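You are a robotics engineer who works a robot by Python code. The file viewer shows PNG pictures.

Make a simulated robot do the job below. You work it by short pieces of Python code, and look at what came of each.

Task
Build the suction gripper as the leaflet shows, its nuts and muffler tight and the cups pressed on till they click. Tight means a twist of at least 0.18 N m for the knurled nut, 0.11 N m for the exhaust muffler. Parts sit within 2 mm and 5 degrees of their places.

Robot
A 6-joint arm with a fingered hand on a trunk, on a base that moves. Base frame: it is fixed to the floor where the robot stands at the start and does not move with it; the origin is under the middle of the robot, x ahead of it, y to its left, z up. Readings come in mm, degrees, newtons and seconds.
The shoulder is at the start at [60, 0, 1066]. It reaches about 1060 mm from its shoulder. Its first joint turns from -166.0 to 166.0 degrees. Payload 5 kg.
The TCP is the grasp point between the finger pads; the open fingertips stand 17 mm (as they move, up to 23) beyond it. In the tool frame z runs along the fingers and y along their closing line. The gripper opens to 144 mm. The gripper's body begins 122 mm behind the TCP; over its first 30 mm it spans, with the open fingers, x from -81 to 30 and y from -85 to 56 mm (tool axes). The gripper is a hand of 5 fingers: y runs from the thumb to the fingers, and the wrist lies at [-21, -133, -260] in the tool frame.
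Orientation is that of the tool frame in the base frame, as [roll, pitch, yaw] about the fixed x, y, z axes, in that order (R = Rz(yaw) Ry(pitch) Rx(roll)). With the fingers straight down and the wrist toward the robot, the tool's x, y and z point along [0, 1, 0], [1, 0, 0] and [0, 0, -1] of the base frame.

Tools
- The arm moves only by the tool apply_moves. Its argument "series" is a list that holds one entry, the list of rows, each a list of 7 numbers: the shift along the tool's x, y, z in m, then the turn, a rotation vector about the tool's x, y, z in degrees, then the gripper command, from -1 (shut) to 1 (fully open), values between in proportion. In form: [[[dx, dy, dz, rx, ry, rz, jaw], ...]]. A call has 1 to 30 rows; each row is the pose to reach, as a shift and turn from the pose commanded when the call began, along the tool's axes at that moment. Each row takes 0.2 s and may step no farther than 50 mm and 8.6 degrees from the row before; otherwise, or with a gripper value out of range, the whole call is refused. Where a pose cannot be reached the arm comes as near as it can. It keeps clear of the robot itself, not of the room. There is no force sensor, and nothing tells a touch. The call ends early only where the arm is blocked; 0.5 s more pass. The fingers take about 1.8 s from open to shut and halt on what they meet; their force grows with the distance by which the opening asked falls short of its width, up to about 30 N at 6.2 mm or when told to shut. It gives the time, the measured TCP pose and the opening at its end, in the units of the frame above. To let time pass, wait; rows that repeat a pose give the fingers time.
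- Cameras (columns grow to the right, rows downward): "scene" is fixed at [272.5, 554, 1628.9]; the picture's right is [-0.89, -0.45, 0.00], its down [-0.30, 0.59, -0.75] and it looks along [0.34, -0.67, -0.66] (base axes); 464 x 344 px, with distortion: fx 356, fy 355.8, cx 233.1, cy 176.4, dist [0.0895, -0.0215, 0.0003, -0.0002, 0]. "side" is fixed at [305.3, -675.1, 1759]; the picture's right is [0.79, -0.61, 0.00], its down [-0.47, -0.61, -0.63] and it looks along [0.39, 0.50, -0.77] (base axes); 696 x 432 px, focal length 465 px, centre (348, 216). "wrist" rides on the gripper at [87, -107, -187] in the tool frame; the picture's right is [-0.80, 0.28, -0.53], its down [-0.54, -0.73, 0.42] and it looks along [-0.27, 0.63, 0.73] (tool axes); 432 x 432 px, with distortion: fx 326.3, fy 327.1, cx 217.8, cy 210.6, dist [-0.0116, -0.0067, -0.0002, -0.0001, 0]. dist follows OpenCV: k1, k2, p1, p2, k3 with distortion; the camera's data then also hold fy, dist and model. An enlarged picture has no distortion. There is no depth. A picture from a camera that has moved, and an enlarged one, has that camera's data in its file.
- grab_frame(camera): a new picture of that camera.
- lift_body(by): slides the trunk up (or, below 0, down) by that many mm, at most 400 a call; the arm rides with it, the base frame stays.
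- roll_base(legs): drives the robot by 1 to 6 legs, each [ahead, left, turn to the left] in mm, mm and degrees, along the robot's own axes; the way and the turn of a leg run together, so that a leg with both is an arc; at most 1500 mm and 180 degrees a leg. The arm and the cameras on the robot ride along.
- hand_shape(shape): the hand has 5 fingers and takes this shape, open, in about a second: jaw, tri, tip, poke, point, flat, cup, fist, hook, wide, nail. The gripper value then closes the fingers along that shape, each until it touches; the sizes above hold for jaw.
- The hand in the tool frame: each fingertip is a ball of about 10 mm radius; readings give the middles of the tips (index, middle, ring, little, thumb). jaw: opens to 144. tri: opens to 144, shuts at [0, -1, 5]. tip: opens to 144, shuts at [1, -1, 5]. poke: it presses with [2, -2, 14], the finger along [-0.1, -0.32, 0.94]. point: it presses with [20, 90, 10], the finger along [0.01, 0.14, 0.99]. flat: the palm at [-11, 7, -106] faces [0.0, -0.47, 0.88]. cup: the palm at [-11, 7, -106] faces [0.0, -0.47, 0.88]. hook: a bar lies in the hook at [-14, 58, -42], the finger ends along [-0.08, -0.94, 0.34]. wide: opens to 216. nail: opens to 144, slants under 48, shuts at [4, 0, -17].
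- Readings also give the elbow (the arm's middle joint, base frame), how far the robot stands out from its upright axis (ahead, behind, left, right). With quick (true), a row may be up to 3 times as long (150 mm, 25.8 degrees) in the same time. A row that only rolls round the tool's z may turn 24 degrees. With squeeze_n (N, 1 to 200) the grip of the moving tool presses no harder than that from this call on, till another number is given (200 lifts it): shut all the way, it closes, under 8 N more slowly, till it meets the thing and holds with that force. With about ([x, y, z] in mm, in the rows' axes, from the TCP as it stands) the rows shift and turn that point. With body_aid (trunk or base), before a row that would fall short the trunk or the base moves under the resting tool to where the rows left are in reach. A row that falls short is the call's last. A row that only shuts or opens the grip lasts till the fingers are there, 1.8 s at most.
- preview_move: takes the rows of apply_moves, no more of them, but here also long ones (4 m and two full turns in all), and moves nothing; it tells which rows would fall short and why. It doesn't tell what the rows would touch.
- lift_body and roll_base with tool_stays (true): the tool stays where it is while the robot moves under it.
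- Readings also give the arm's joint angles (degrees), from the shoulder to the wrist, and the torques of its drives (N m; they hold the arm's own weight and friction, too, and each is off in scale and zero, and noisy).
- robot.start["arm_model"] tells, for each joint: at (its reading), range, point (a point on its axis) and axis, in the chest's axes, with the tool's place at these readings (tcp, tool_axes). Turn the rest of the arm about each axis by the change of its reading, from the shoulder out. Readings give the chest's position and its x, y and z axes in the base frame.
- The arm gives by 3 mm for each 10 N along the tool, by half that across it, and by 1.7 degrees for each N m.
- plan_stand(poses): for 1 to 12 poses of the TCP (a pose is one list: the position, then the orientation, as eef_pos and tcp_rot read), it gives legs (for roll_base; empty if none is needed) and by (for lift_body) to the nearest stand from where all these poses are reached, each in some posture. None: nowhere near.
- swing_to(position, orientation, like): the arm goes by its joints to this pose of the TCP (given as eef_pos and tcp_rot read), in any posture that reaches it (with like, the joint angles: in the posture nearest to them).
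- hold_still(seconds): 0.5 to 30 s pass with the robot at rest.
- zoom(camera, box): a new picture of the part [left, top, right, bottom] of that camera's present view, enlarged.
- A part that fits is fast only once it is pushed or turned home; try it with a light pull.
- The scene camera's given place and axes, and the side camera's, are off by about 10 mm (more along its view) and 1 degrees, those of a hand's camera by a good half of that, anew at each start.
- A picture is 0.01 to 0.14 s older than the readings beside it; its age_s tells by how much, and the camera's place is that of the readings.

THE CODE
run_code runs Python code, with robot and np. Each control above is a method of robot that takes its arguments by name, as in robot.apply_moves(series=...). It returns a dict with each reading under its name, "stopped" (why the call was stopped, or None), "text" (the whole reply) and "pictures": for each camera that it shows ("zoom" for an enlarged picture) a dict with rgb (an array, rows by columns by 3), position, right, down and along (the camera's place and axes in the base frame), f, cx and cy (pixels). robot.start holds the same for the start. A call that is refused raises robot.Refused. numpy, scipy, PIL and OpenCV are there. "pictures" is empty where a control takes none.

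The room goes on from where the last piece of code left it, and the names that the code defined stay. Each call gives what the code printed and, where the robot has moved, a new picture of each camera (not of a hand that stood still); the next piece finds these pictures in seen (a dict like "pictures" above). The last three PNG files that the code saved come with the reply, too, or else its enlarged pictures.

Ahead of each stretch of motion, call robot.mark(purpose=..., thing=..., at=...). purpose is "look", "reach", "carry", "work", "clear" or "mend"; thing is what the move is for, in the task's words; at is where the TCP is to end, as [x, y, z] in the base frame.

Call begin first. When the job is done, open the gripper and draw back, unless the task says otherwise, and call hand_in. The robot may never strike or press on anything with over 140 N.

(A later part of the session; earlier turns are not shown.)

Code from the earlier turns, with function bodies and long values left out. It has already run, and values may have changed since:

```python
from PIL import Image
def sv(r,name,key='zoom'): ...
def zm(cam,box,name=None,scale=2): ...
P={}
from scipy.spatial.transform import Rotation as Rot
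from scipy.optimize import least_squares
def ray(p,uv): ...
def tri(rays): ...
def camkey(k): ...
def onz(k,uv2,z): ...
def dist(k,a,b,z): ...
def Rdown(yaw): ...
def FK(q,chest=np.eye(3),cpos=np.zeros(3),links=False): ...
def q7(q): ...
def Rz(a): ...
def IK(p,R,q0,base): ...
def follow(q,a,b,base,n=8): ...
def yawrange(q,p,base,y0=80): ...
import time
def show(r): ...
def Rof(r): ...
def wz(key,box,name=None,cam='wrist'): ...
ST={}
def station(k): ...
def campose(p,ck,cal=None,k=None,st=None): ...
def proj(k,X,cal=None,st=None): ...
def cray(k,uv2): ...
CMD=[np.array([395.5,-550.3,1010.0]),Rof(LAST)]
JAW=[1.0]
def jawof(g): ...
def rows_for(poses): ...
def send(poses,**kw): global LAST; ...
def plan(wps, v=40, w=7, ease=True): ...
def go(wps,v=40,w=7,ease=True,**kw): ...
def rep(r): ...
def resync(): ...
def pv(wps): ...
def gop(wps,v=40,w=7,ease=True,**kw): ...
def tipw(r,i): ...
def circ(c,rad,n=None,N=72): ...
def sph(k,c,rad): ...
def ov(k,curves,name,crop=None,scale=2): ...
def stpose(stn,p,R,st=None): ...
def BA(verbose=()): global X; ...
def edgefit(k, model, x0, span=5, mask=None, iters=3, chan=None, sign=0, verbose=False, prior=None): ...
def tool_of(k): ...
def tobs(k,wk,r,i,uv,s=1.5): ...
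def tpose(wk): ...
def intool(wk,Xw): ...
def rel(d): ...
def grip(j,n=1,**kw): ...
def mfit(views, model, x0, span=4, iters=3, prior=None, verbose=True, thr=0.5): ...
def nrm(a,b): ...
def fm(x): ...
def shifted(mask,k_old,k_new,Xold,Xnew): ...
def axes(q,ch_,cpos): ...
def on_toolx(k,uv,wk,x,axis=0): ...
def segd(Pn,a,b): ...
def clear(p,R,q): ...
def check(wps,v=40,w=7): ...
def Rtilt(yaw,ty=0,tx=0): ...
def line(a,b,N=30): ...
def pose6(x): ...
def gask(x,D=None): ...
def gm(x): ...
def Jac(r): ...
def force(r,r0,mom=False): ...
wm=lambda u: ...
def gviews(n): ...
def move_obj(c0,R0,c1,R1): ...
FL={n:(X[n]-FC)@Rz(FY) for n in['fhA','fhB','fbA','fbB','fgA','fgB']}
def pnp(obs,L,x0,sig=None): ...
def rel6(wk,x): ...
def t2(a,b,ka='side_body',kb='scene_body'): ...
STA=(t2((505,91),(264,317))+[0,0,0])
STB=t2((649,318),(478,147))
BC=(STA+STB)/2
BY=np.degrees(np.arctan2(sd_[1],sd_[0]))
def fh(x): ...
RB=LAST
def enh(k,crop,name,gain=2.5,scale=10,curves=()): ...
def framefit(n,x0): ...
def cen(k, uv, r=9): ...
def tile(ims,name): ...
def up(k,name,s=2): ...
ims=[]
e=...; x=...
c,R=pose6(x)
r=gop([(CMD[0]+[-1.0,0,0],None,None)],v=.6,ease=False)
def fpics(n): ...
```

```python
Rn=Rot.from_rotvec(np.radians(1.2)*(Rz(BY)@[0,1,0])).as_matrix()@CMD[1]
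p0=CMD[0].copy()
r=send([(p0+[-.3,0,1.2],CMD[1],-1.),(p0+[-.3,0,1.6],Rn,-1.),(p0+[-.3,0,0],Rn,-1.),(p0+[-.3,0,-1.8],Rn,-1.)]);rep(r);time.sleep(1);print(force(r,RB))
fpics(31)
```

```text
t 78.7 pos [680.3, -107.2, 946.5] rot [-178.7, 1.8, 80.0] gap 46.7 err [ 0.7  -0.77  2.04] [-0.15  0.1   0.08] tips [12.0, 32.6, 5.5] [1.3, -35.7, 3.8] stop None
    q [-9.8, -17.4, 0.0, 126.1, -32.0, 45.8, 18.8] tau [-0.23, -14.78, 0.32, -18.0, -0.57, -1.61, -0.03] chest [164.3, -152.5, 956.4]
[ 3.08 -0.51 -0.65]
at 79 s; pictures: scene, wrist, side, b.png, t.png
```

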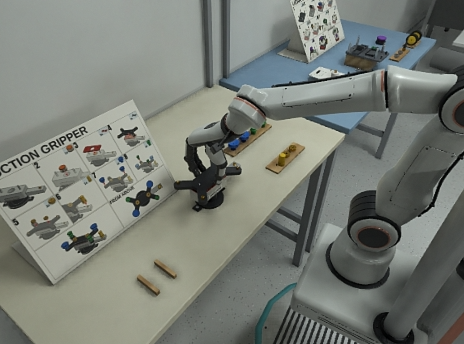

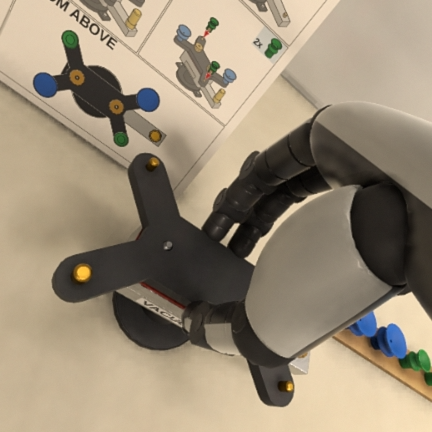

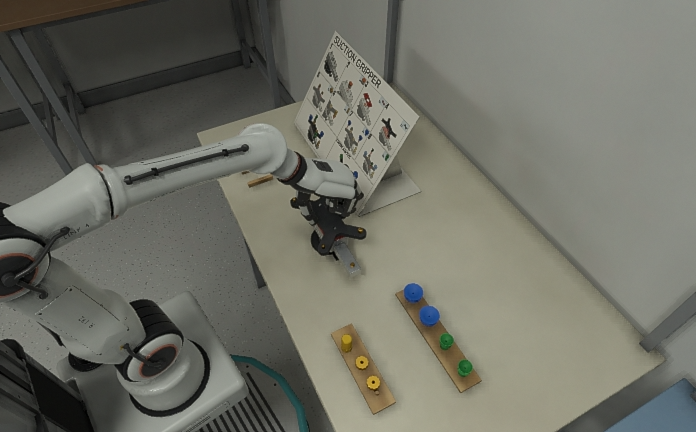

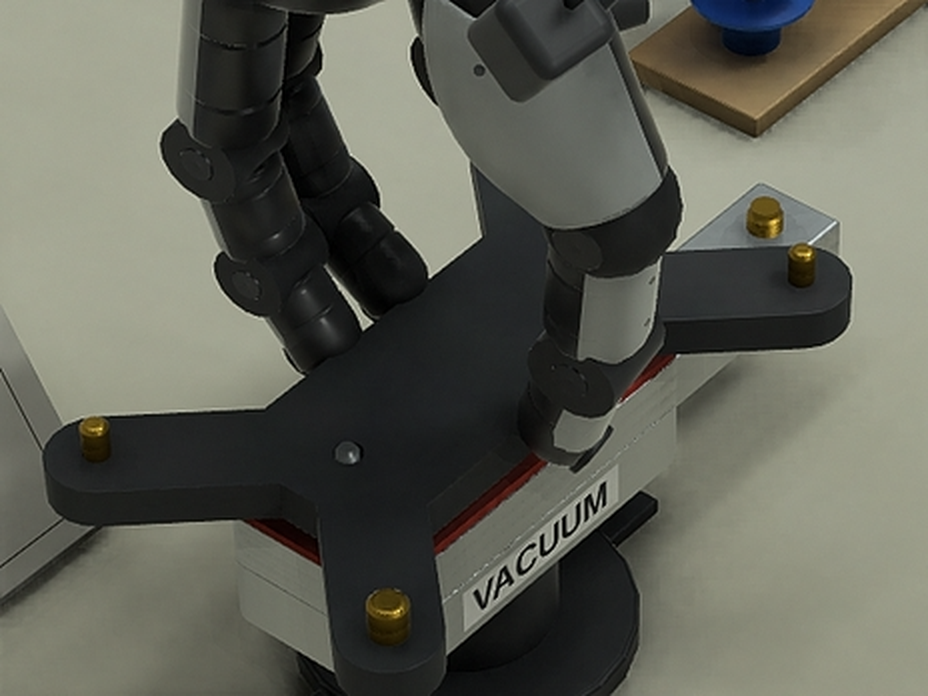

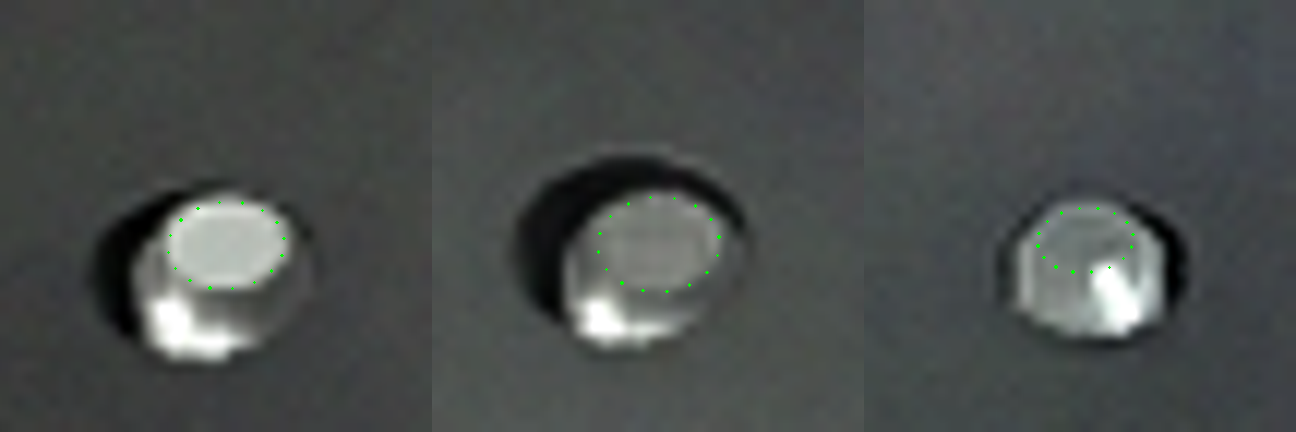

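```python
robot.mark(purpose='carry',thing='frame',at=[680,-107,939])
Rn=Rot.from_rotvec(np.radians(-.8)*(Rz(BY)@[0,1,0])).as_matrix()@CMD[1]
r=gop([(CMD[0]+[.6,0,-3],Rn,None),(CMD[0]+[.6,0,-8.5],Rn,None)],v=3);print(force(r,RB));time.sleep(.5)
P['side_f32']=zm('side',[272,185,388,257],'a.png');P['scene_f32']=zm('scene',[170,150,248,208],'b.png')
```

```text
t 79.9 pos [679.8, -107.4, 941.2] rot [-178.6, 1.1, 80.1] gap 44.7 err [-0.4  -0.97  5.24] [-0.23  0.21  0.18] tips [12.3, 31.8, 5.8] [0.2, -34.4, 3.4] stop None
    q [-9.2, -17.0, 0.0, 126.7, -30.6, 44.1, 18.7] tau [-0.14, -10.37, 0.2, -15.86, -0.6, -1.61, -0.05] chest [163.8, -152.5, 956.6]
[-1.08 -0.33  7.41]
at 80 s; pictures: scene, wrist, side, a.png, b.png
```

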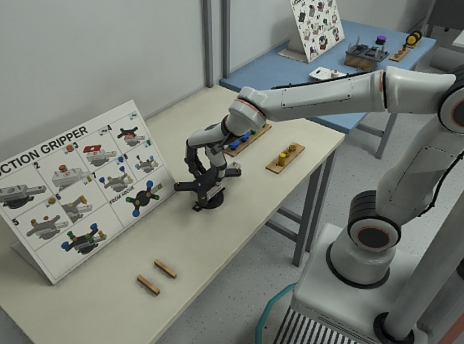

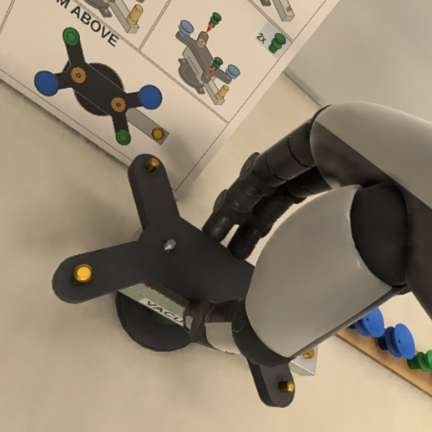

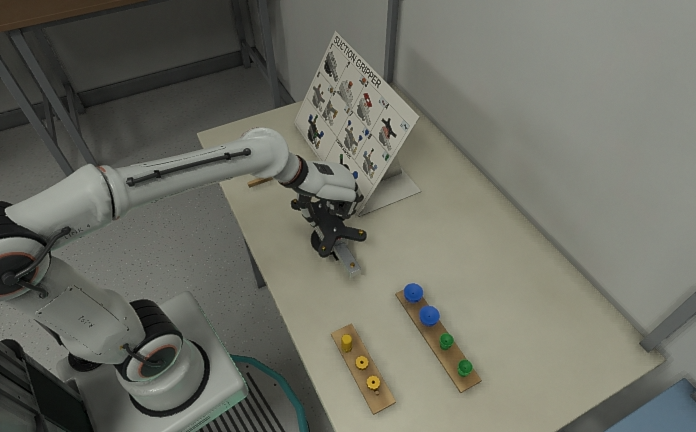

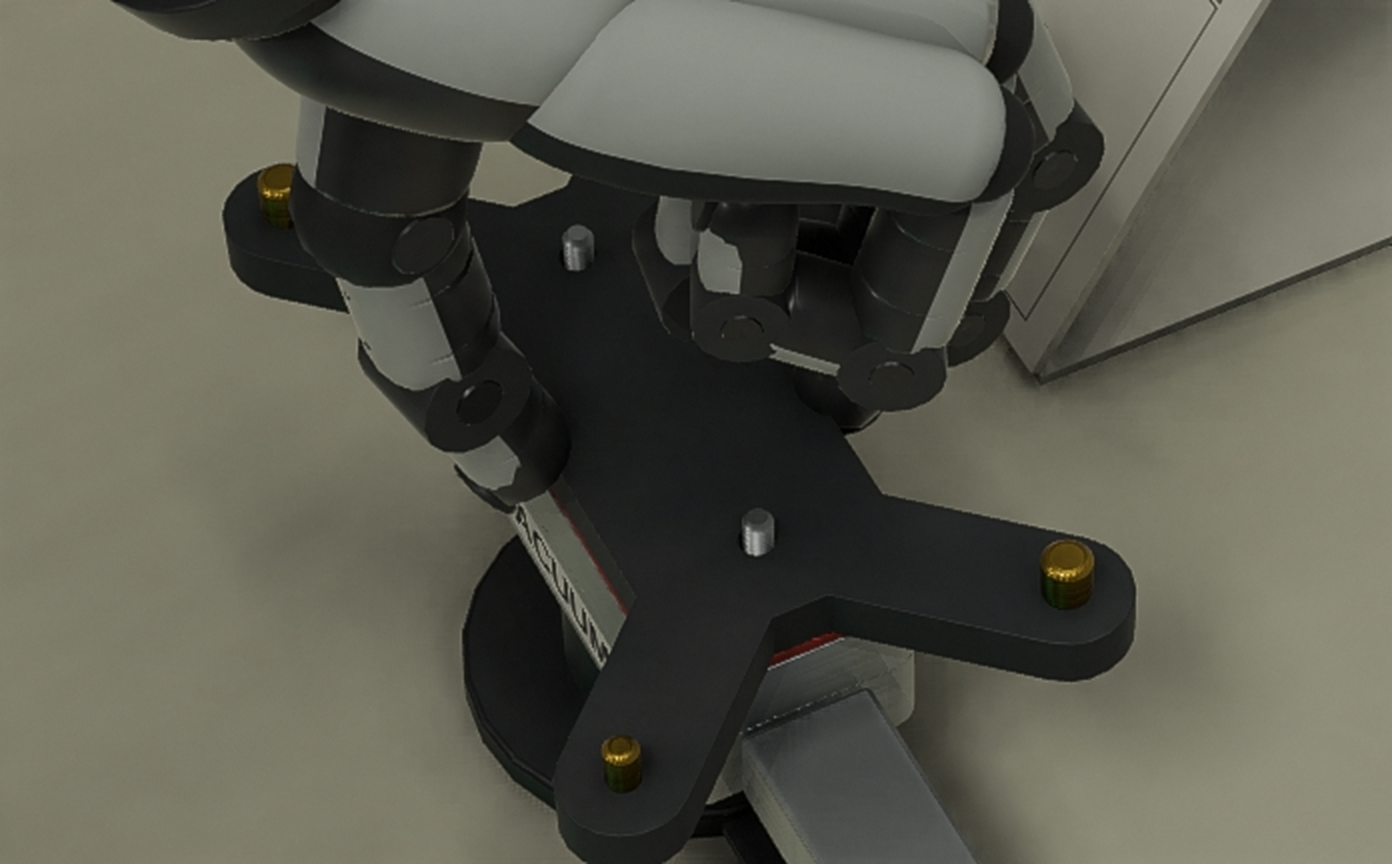

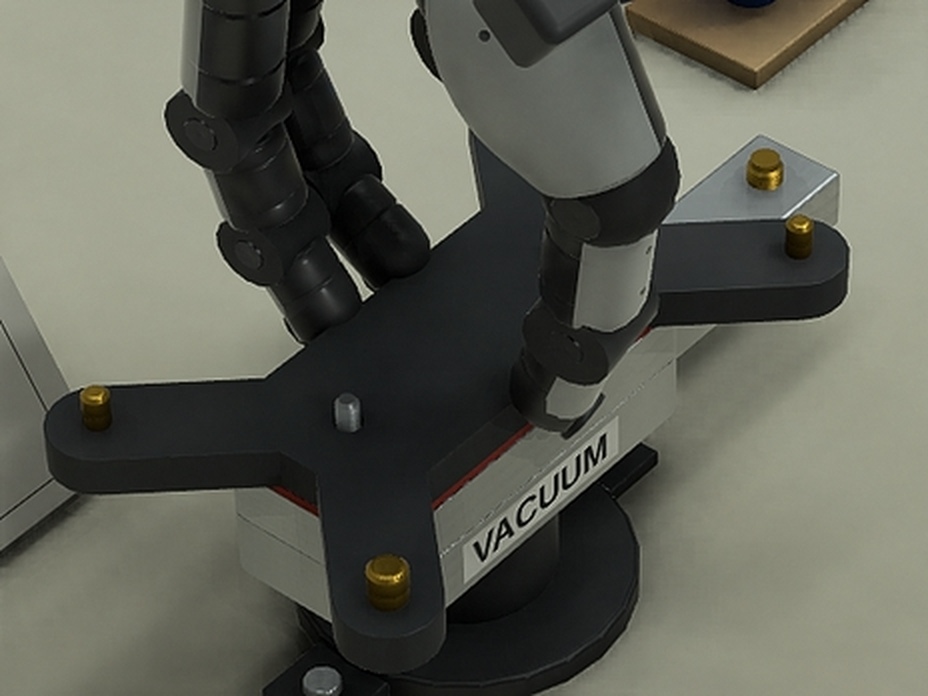

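```python
robot.mark(purpose='clear',thing='frame',at=[680,-112,995])
p0=CMD[0].copy()
r=send([(p0+[0,0,2.5],CMD[1],jawof(66))]*3)
r=gop([(p0+[0,0,20],None,None),(p0+[0,-6,60],80,None)],v=25)
robot.mark(purpose='reach',thing='knurled nut',at=[546,-407,872])
LAST=robot.roll_base(legs=[[-70,0,0]]);print(LAST['text'])
LAST=robot.hand_shape(shape='tip');JAW[0]=1.0;resync()
P['scene_f33']=zm('scene',[170,150,248,208],'a.png');P['side_f33']=zm('side',[272,185,388,257],'b.png')
P['scene_nut']=zm('scene',[250,128,328,186]);enh('scene_nut',[300,170,600,480],'c.png',gain=1.8,scale=6)
```

```text
t 82.3 pos [682.9, -112.7, 998.9] rot [179.9, -0.1, 79.9] gap 65.9 err [ 2.7  -0.27  2.94] [ 0.08 -0.12 -0.1 ] tips [11.1, 43.4, 5.9] [0.2, -44.0, 4.3] stop None
    q [-7.8, -20.0, 0.0, 121.5, -28.5, 50.9, 11.7] tau [-0.15, -13.14, 0.63, -18.54, -0.63, -2.05, -0.01] chest [164.0, -152.5, 956.4]
time: 83.4
eef_pos: [613.8, -111.4, 997.4]
tcp_rot: [179.9, -0.1, 79.9]
finger_gap: 66.0
shape: tri
fingertips: [[11.1, 43.4, 5.9], [-13.2, 42.6, 4.9], [-35.4, -10.1, -79.6], [-51.3, -11.6, -87.8], [0.2, -44.0, 4.3]]
joint angles: [-7.8, -20.0, 0.0, 121.6, -28.6, 50.7, 11.9]
joint torques: [-0.18, -12.98, 0.18, -19.52, -0.67, -1.92, -0.03]
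elbow: [70.3, -165.9, 1300.7]
trunk travel left (down, up): [-365.0, 225.0]
robot x, y, heading: [95.4, -151.0, -0.4]
stands out: [610.0, 319.0, 319.0, 319.0]
chest position: [96.8, -150.4, 956.2]
chest axes: [[1.0, -0.0071, -0.0008], [0.0071, 1.0, -0.0005], [0.0008, 0.0005, 1.0]]
at 84 s; pictures: scene, wrist, side, a.png, b.png, c.png
```

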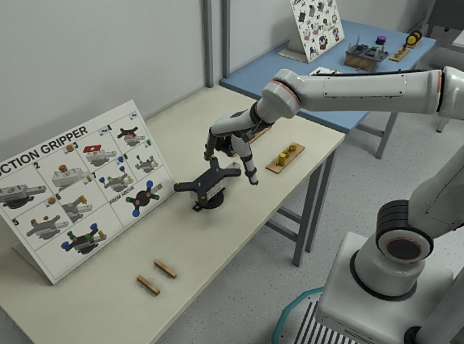

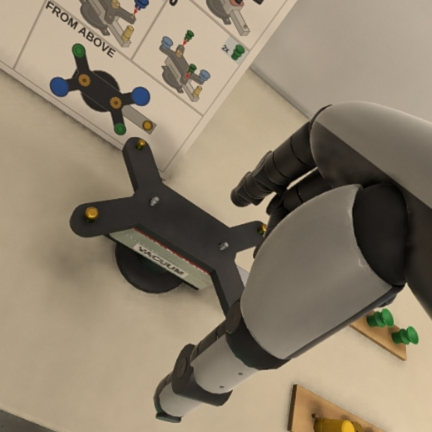

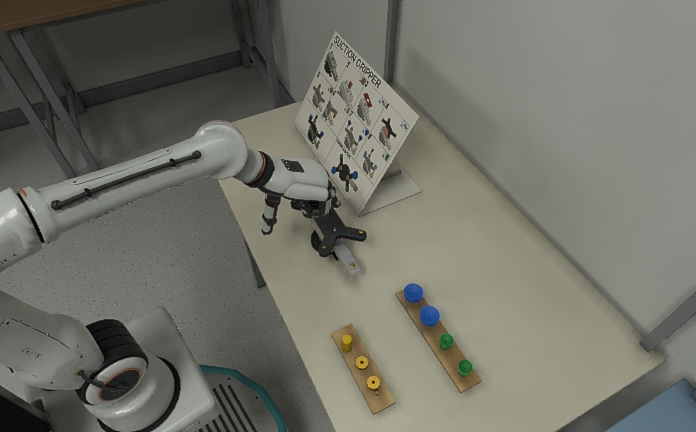

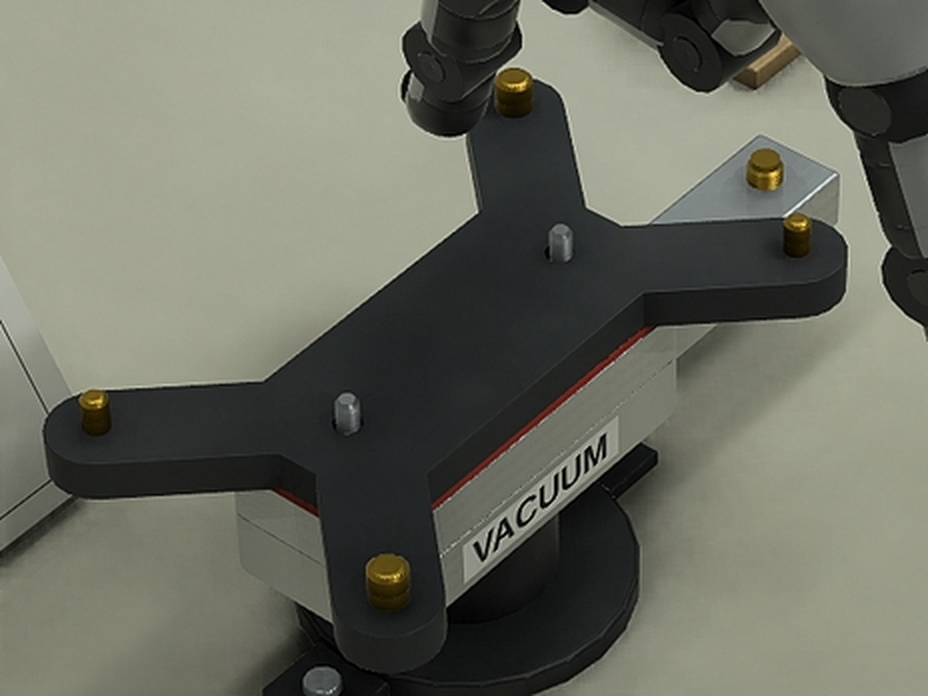

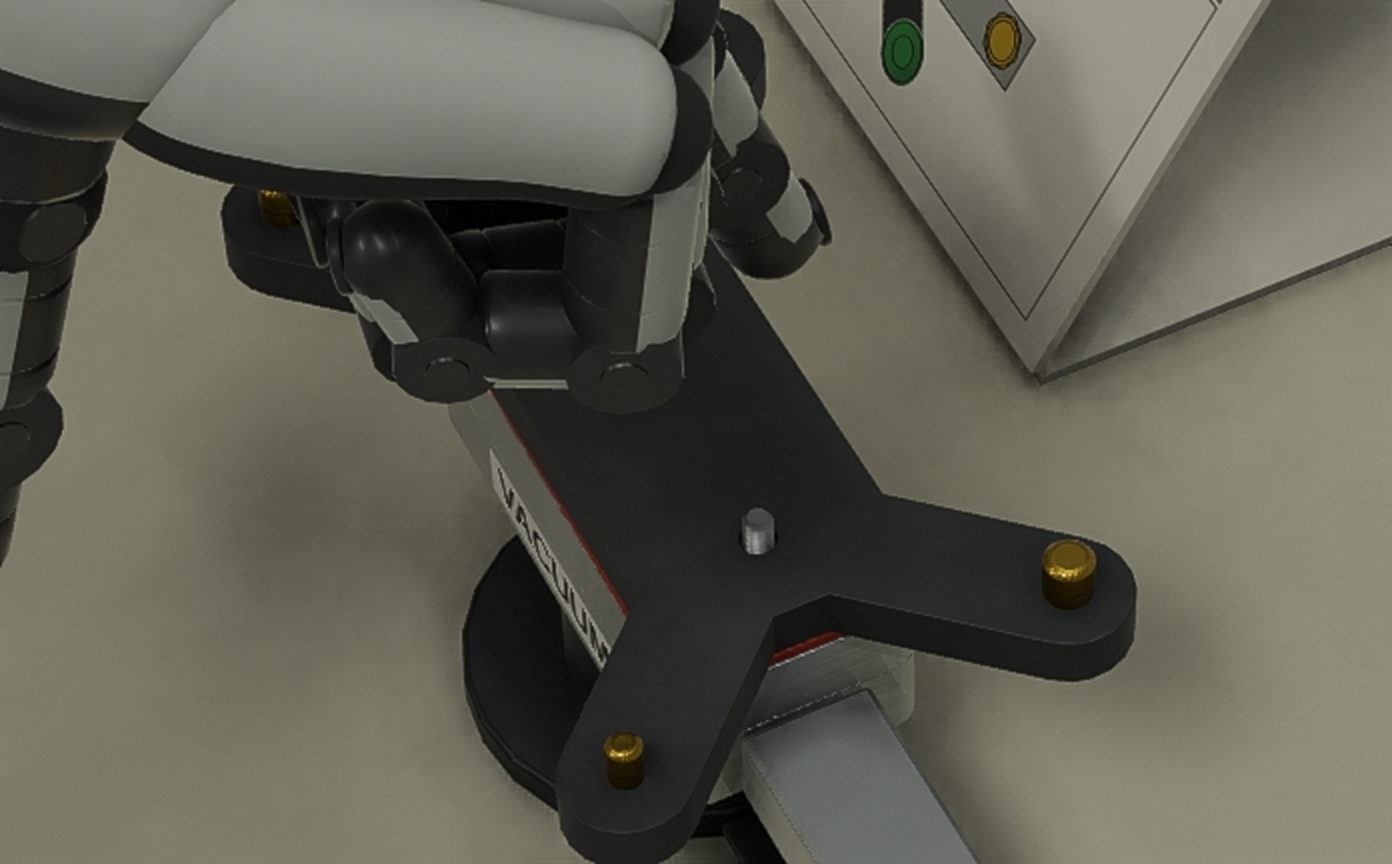

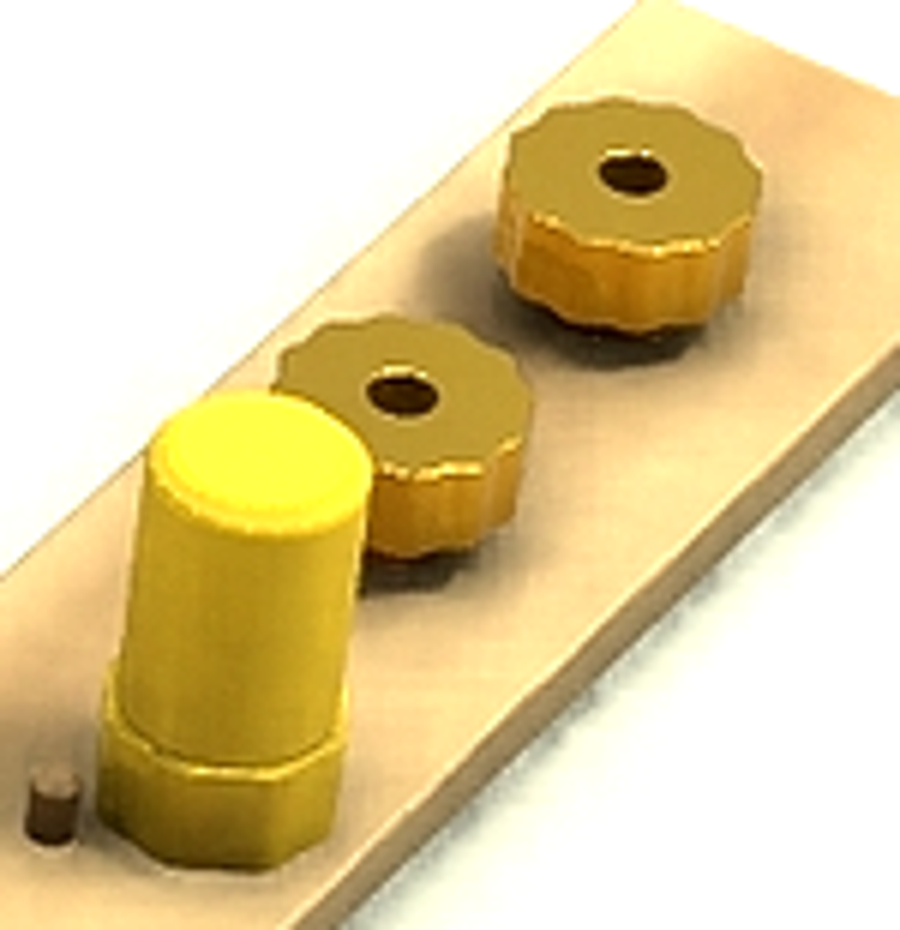

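```python
BASE=(95.4+3,-151,-0.4,956)
print(X['nut1'],X['nut2'],X['muf'],X['r1a'],CMD[0])
N1=X['nut1'].copy()
tp=N1+Rdown(82)@np.array([-.5,2,0])
r=gop([([575,-290,975],82,jawof(50)),([tp[0]+2,tp[1]+4,925],82,jawof(40)),([tp[0],tp[1],893],82,None)],v=35);time.sleep(1)
R34=r
wz('w34_f',[140,215,280,355],'a.png');P['side_f34']=zm('side',[305,325,421,397],'b.png');P['scene_f34']=zm('scene',[250,118,328,176],'c.png')
```

```text
[ 545.57 -407.51  871.26] [ 538.63 -452.    871.24] [ 543.88 -359.24  896.38] [ 536.34 -313.78  855.42] [ 614.5 -112.2  998.2]
t 87.9 pos [547.4, -408.1, 894.0] rot [-179.8, 0.2, 82.0] gap 38.5 err [-0.08  0.19  1.  ] [-0.17  0.23 -0.  ] tips [-0.3, 29.4, 6.3] [0.7, -31.4, 4.3] stop None
    q [44.6, -9.0, 0.0, 126.8, 25.6, 42.8, -73.1] tau [-0.6, -16.98, 0.18, -17.35, 1.27, -0.62, -0.01] chest [95.8, -151.3, 956.5]
at 88 s; pictures: scene, wrist, side, a.png, b.png, c.png
```

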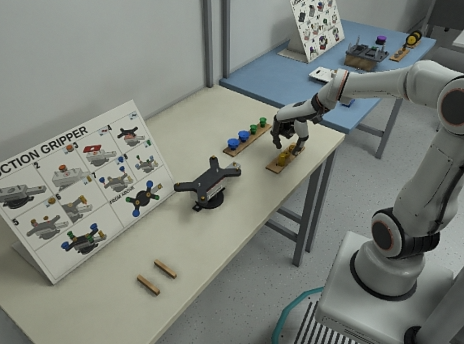

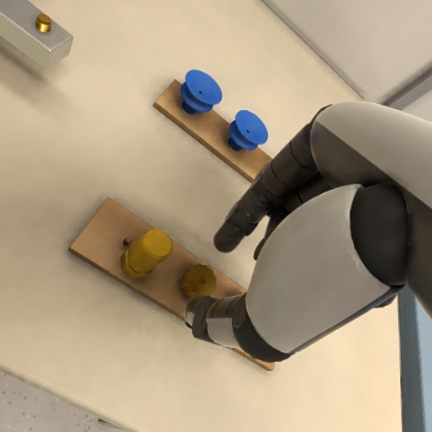

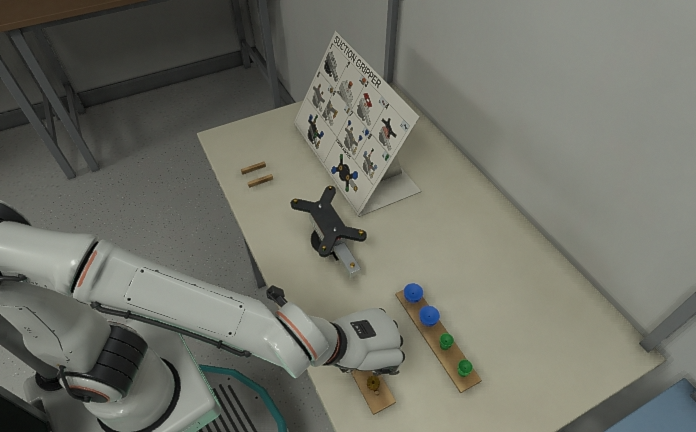

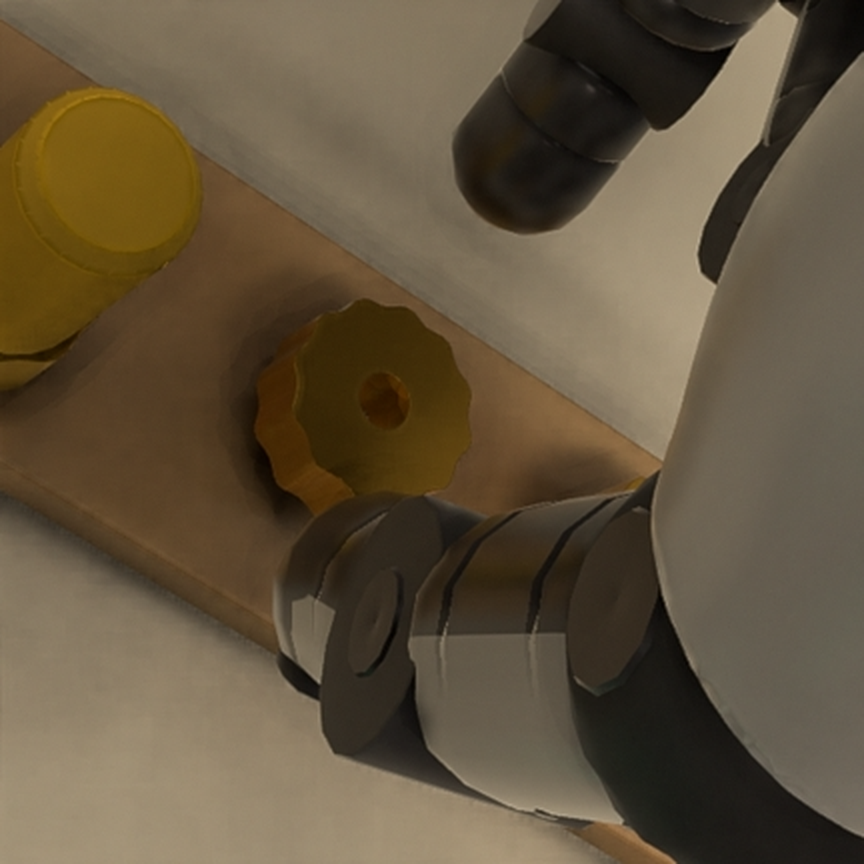

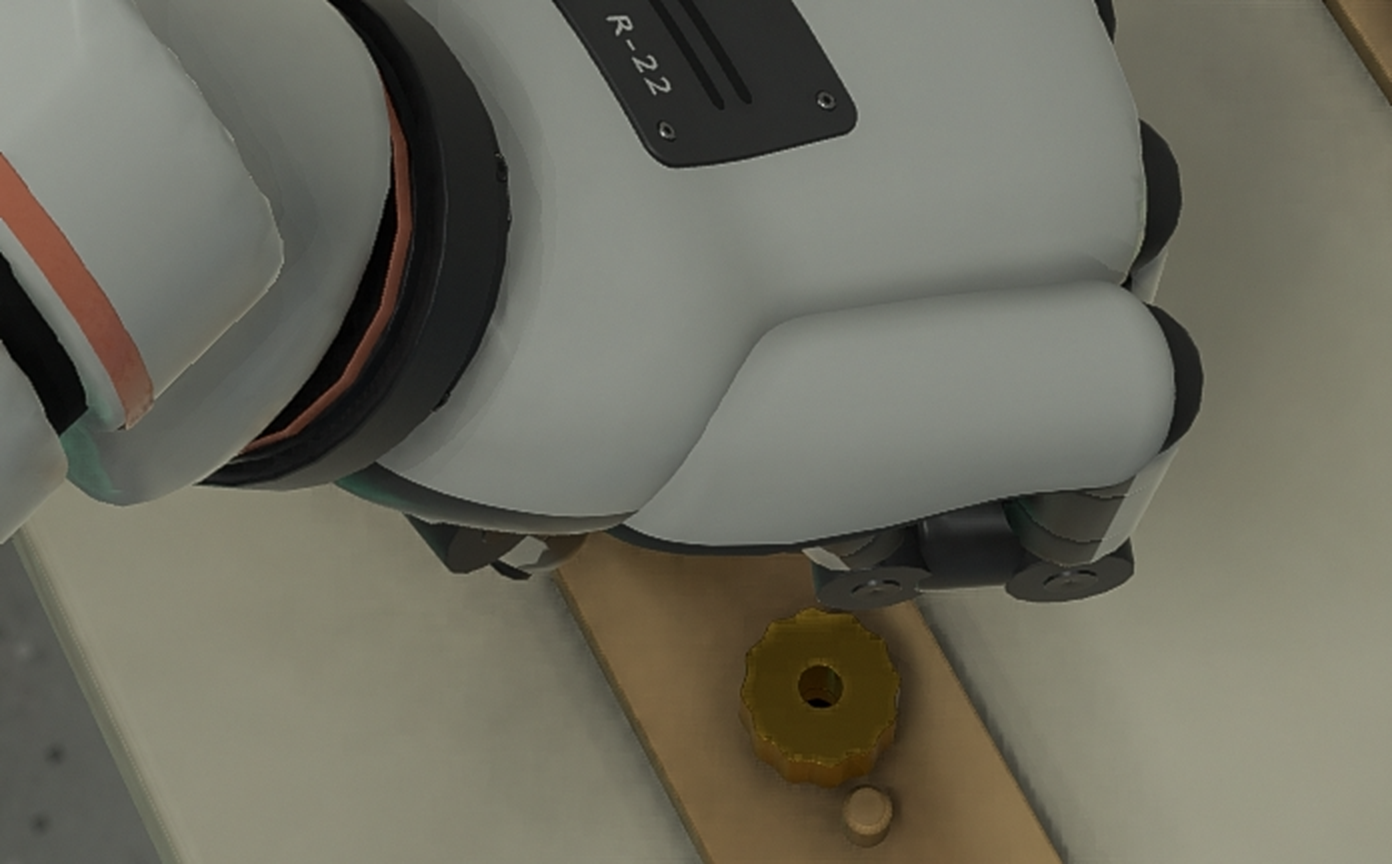

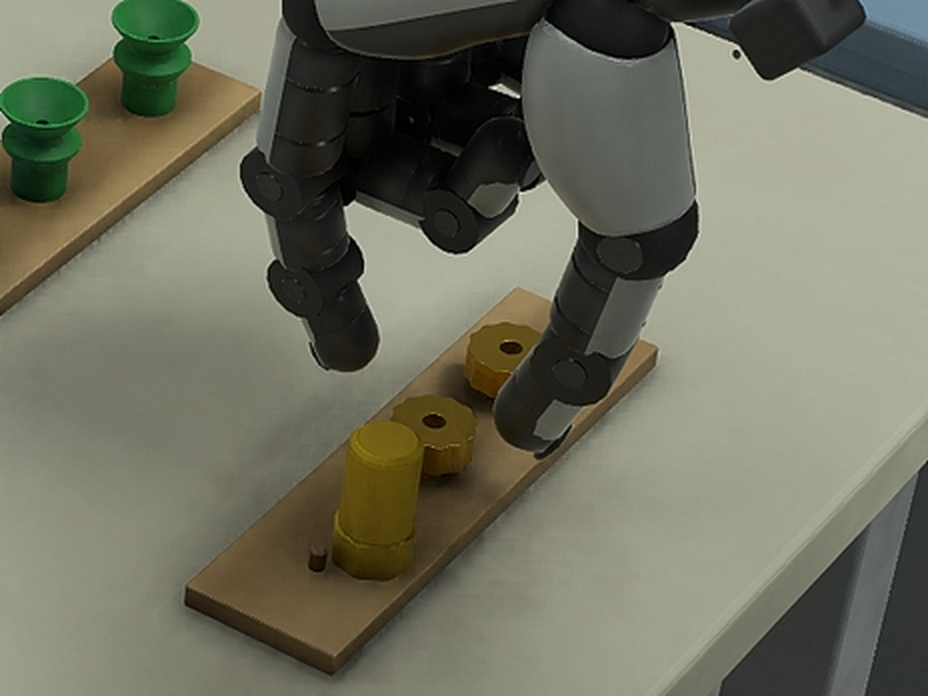

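```python
def localize(obs,L=None):
    stn=station(list(obs)[0]);L=L or X
    def res(s):
        return np.r_[np.concatenate([(proj(k,L[n],None,{stn:s})*2-uv)/1.5 for k,o in obs.items() for n,uv in o.items()]),s/np.array([1,1,1,.12,.12,.12])]
    so=least_squares(res,np.zeros(6));ST[stn]=so.x;print('loc',so.x,so.fun[:-6]*1.5)
localize({'w34_f':dict(nut1=(385,400),muf=(116,172))})
nt=intool('w34_f',X['nut1']);print(nt)
PINCH=np.array([0.4,-1.8])
d=np.r_[nt[:2]-PINCH,nt[2]-3.5]
r=gop([(rel([d[0],d[1],d[2]*.4]),None,None),(rel(d),None,None)],v=8);print(force(r,R34))
r=grip(-1,n=2,squeeze_n=12);time.sleep(1)
wz('w35_f',[160,215,280,335],'a.png');P['scene_f35']=zm('scene',[250,118,328,176],'c.png')
```

```text
loc [-0.15 -0.56 -0.71 -0.08 -0.08  0.15] [ 1.4  -3.4  -1.18  3.06]
[ 0.71 -1.53 21.32]
t 89.3 pos [549.3, -408.5, 874.8] rot [-179.8, 0.2, 82.0] gap 38.5 err [ 1.52 -0.48 -0.38] [-0.17  0.23 -0.  ] tips [-0.3, 29.4, 6.3] [0.7, -31.4, 4.3] stop None
    q [44.5, -7.5, 0.0, 128.3, 28.8, 40.2, -75.3] tau [-0.88, -16.75, 0.5, -17.88, 1.18, -0.54, 0.04] chest [95.9, -151.3, 956.5]
[ 0.1  -0.23 -0.4 ]
t 91.0 pos [548.7, -407.2, 874.7] rot [179.9, 0.2, 82.0] gap 22.1 err [ 0.92  0.82 -0.48] [-0.21 -0.07  0.  ] tips [0.8, 17.5, 4.8] [-1.1, -22.8, 4.0] stop None
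    q [44.5, -7.6, 0.0, 128.3, 29.0, 40.1, -75.4] tau [-0.4, -15.45, 0.33, -15.93, 1.04, -0.33, -0.07] chest [95.8, -151.3, 956.6]
at 91 s; pictures: scene, wrist, side, a.png, c.png
```

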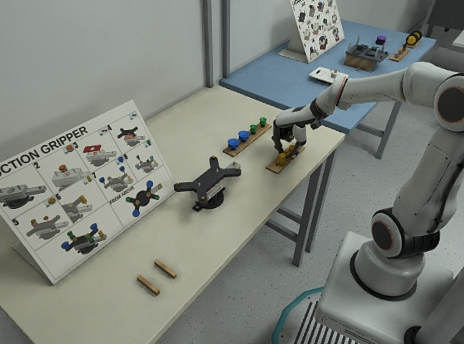

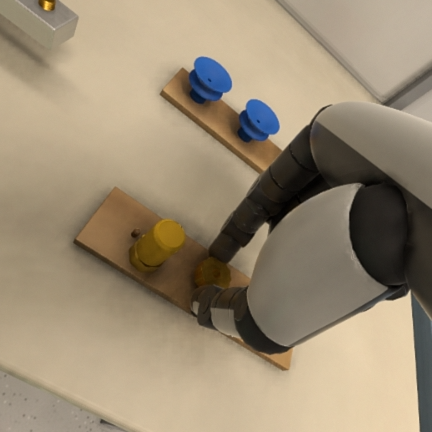

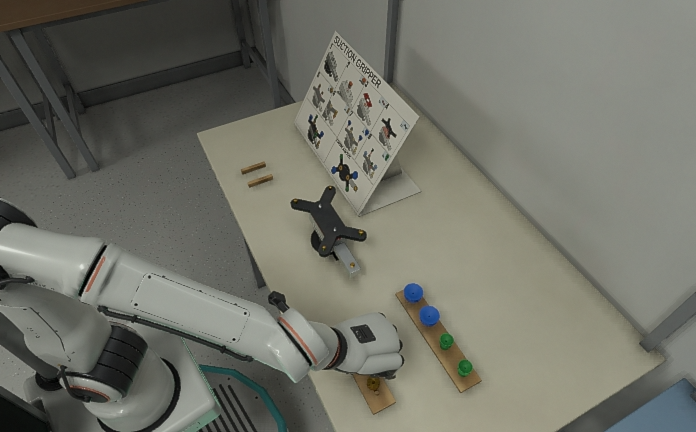

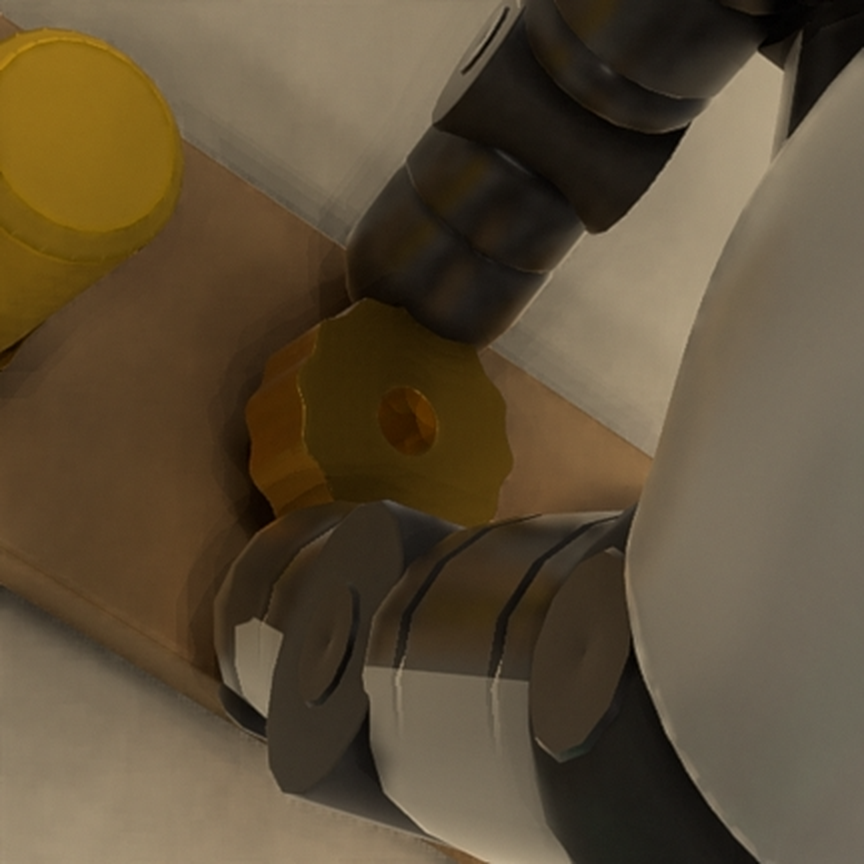

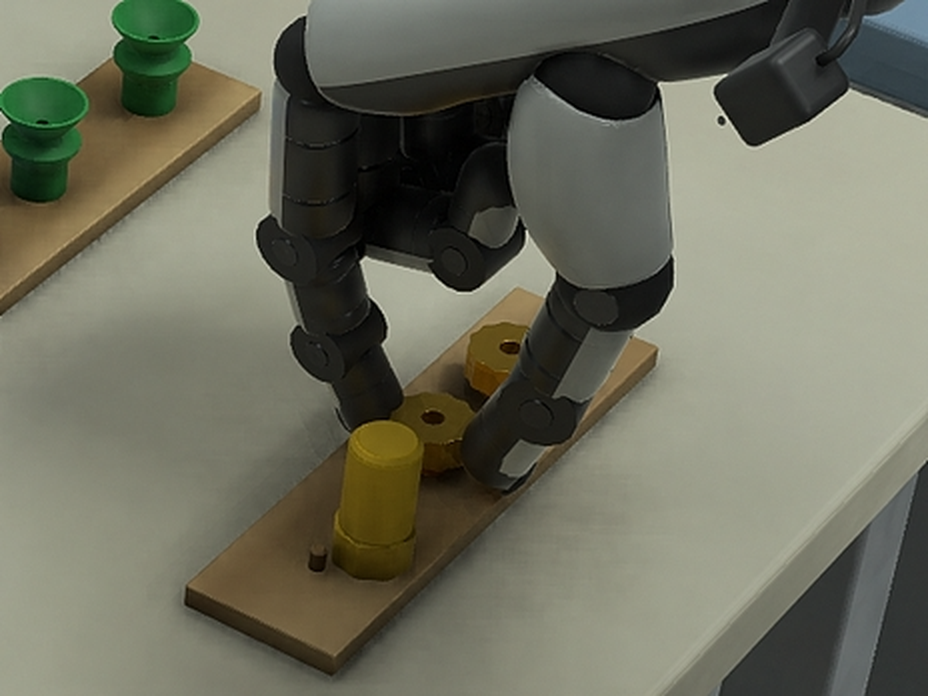

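```python
robot.mark(purpose='carry',thing='knurled nut',at=[686,-68,960])
r=gop([(CMD[0]+[0,0,22],None,None)],v=9)
wz('w36_f',[160,215,280,335])
tp=STA+Rdown(80)@np.array([-.3,2.3,0])
r=gop([(CMD[0]+[5,8,45],None,None),([630,-230,985],81,None),([tp[0]-2,tp[1]-6,982],80,None),([tp[0],tp[1],966],80,None)],v=35);time.sleep(1)
R37=r
wz('w37_f',[160,215,280,335],'a.png');P['side_f37']=zm('side',[268,170,384,242],'b.png');P['scene_f37']=zm('scene',[160,140,238,198],'c.png')
```

```text
t 92.4 pos [548.1, -406.4, 895.7] rot [-180.0, 0.3, 82.0] gap 22.3 err [ 0.32  1.62 -1.48] [-0.3   0.04  0.  ] tips [0.8, 17.5, 4.8] [0.1, -23.0, 3.7] stop None
    q [44.4, -9.4, 0.0, 126.9, 25.3, 43.0, -72.6] tau [-0.56, -16.27, 0.43, -17.83, 1.26, -0.53, -0.01] chest [95.8, -151.3, 956.5]
t 96.4 pos [687.1, -69.1, 964.1] rot [-179.8, 0.3, 80.3] gap 22.3 err [-0.18 -0.69 -1.9 ] [-0.26  0.25  0.3 ] tips [0.8, 17.5, 4.8] [0.1, -23.0, 3.7] stop None
    q [-12.6, -5.9, 0.0, 113.5, -32.9, 45.9, 22.2] tau [-0.03, -19.61, 0.34, -18.42, -0.82, -1.93, -0.08] chest [96.2, -150.6, 956.5]
at 96 s; pictures: scene, wrist, side, a.png, b.png, c.png
```

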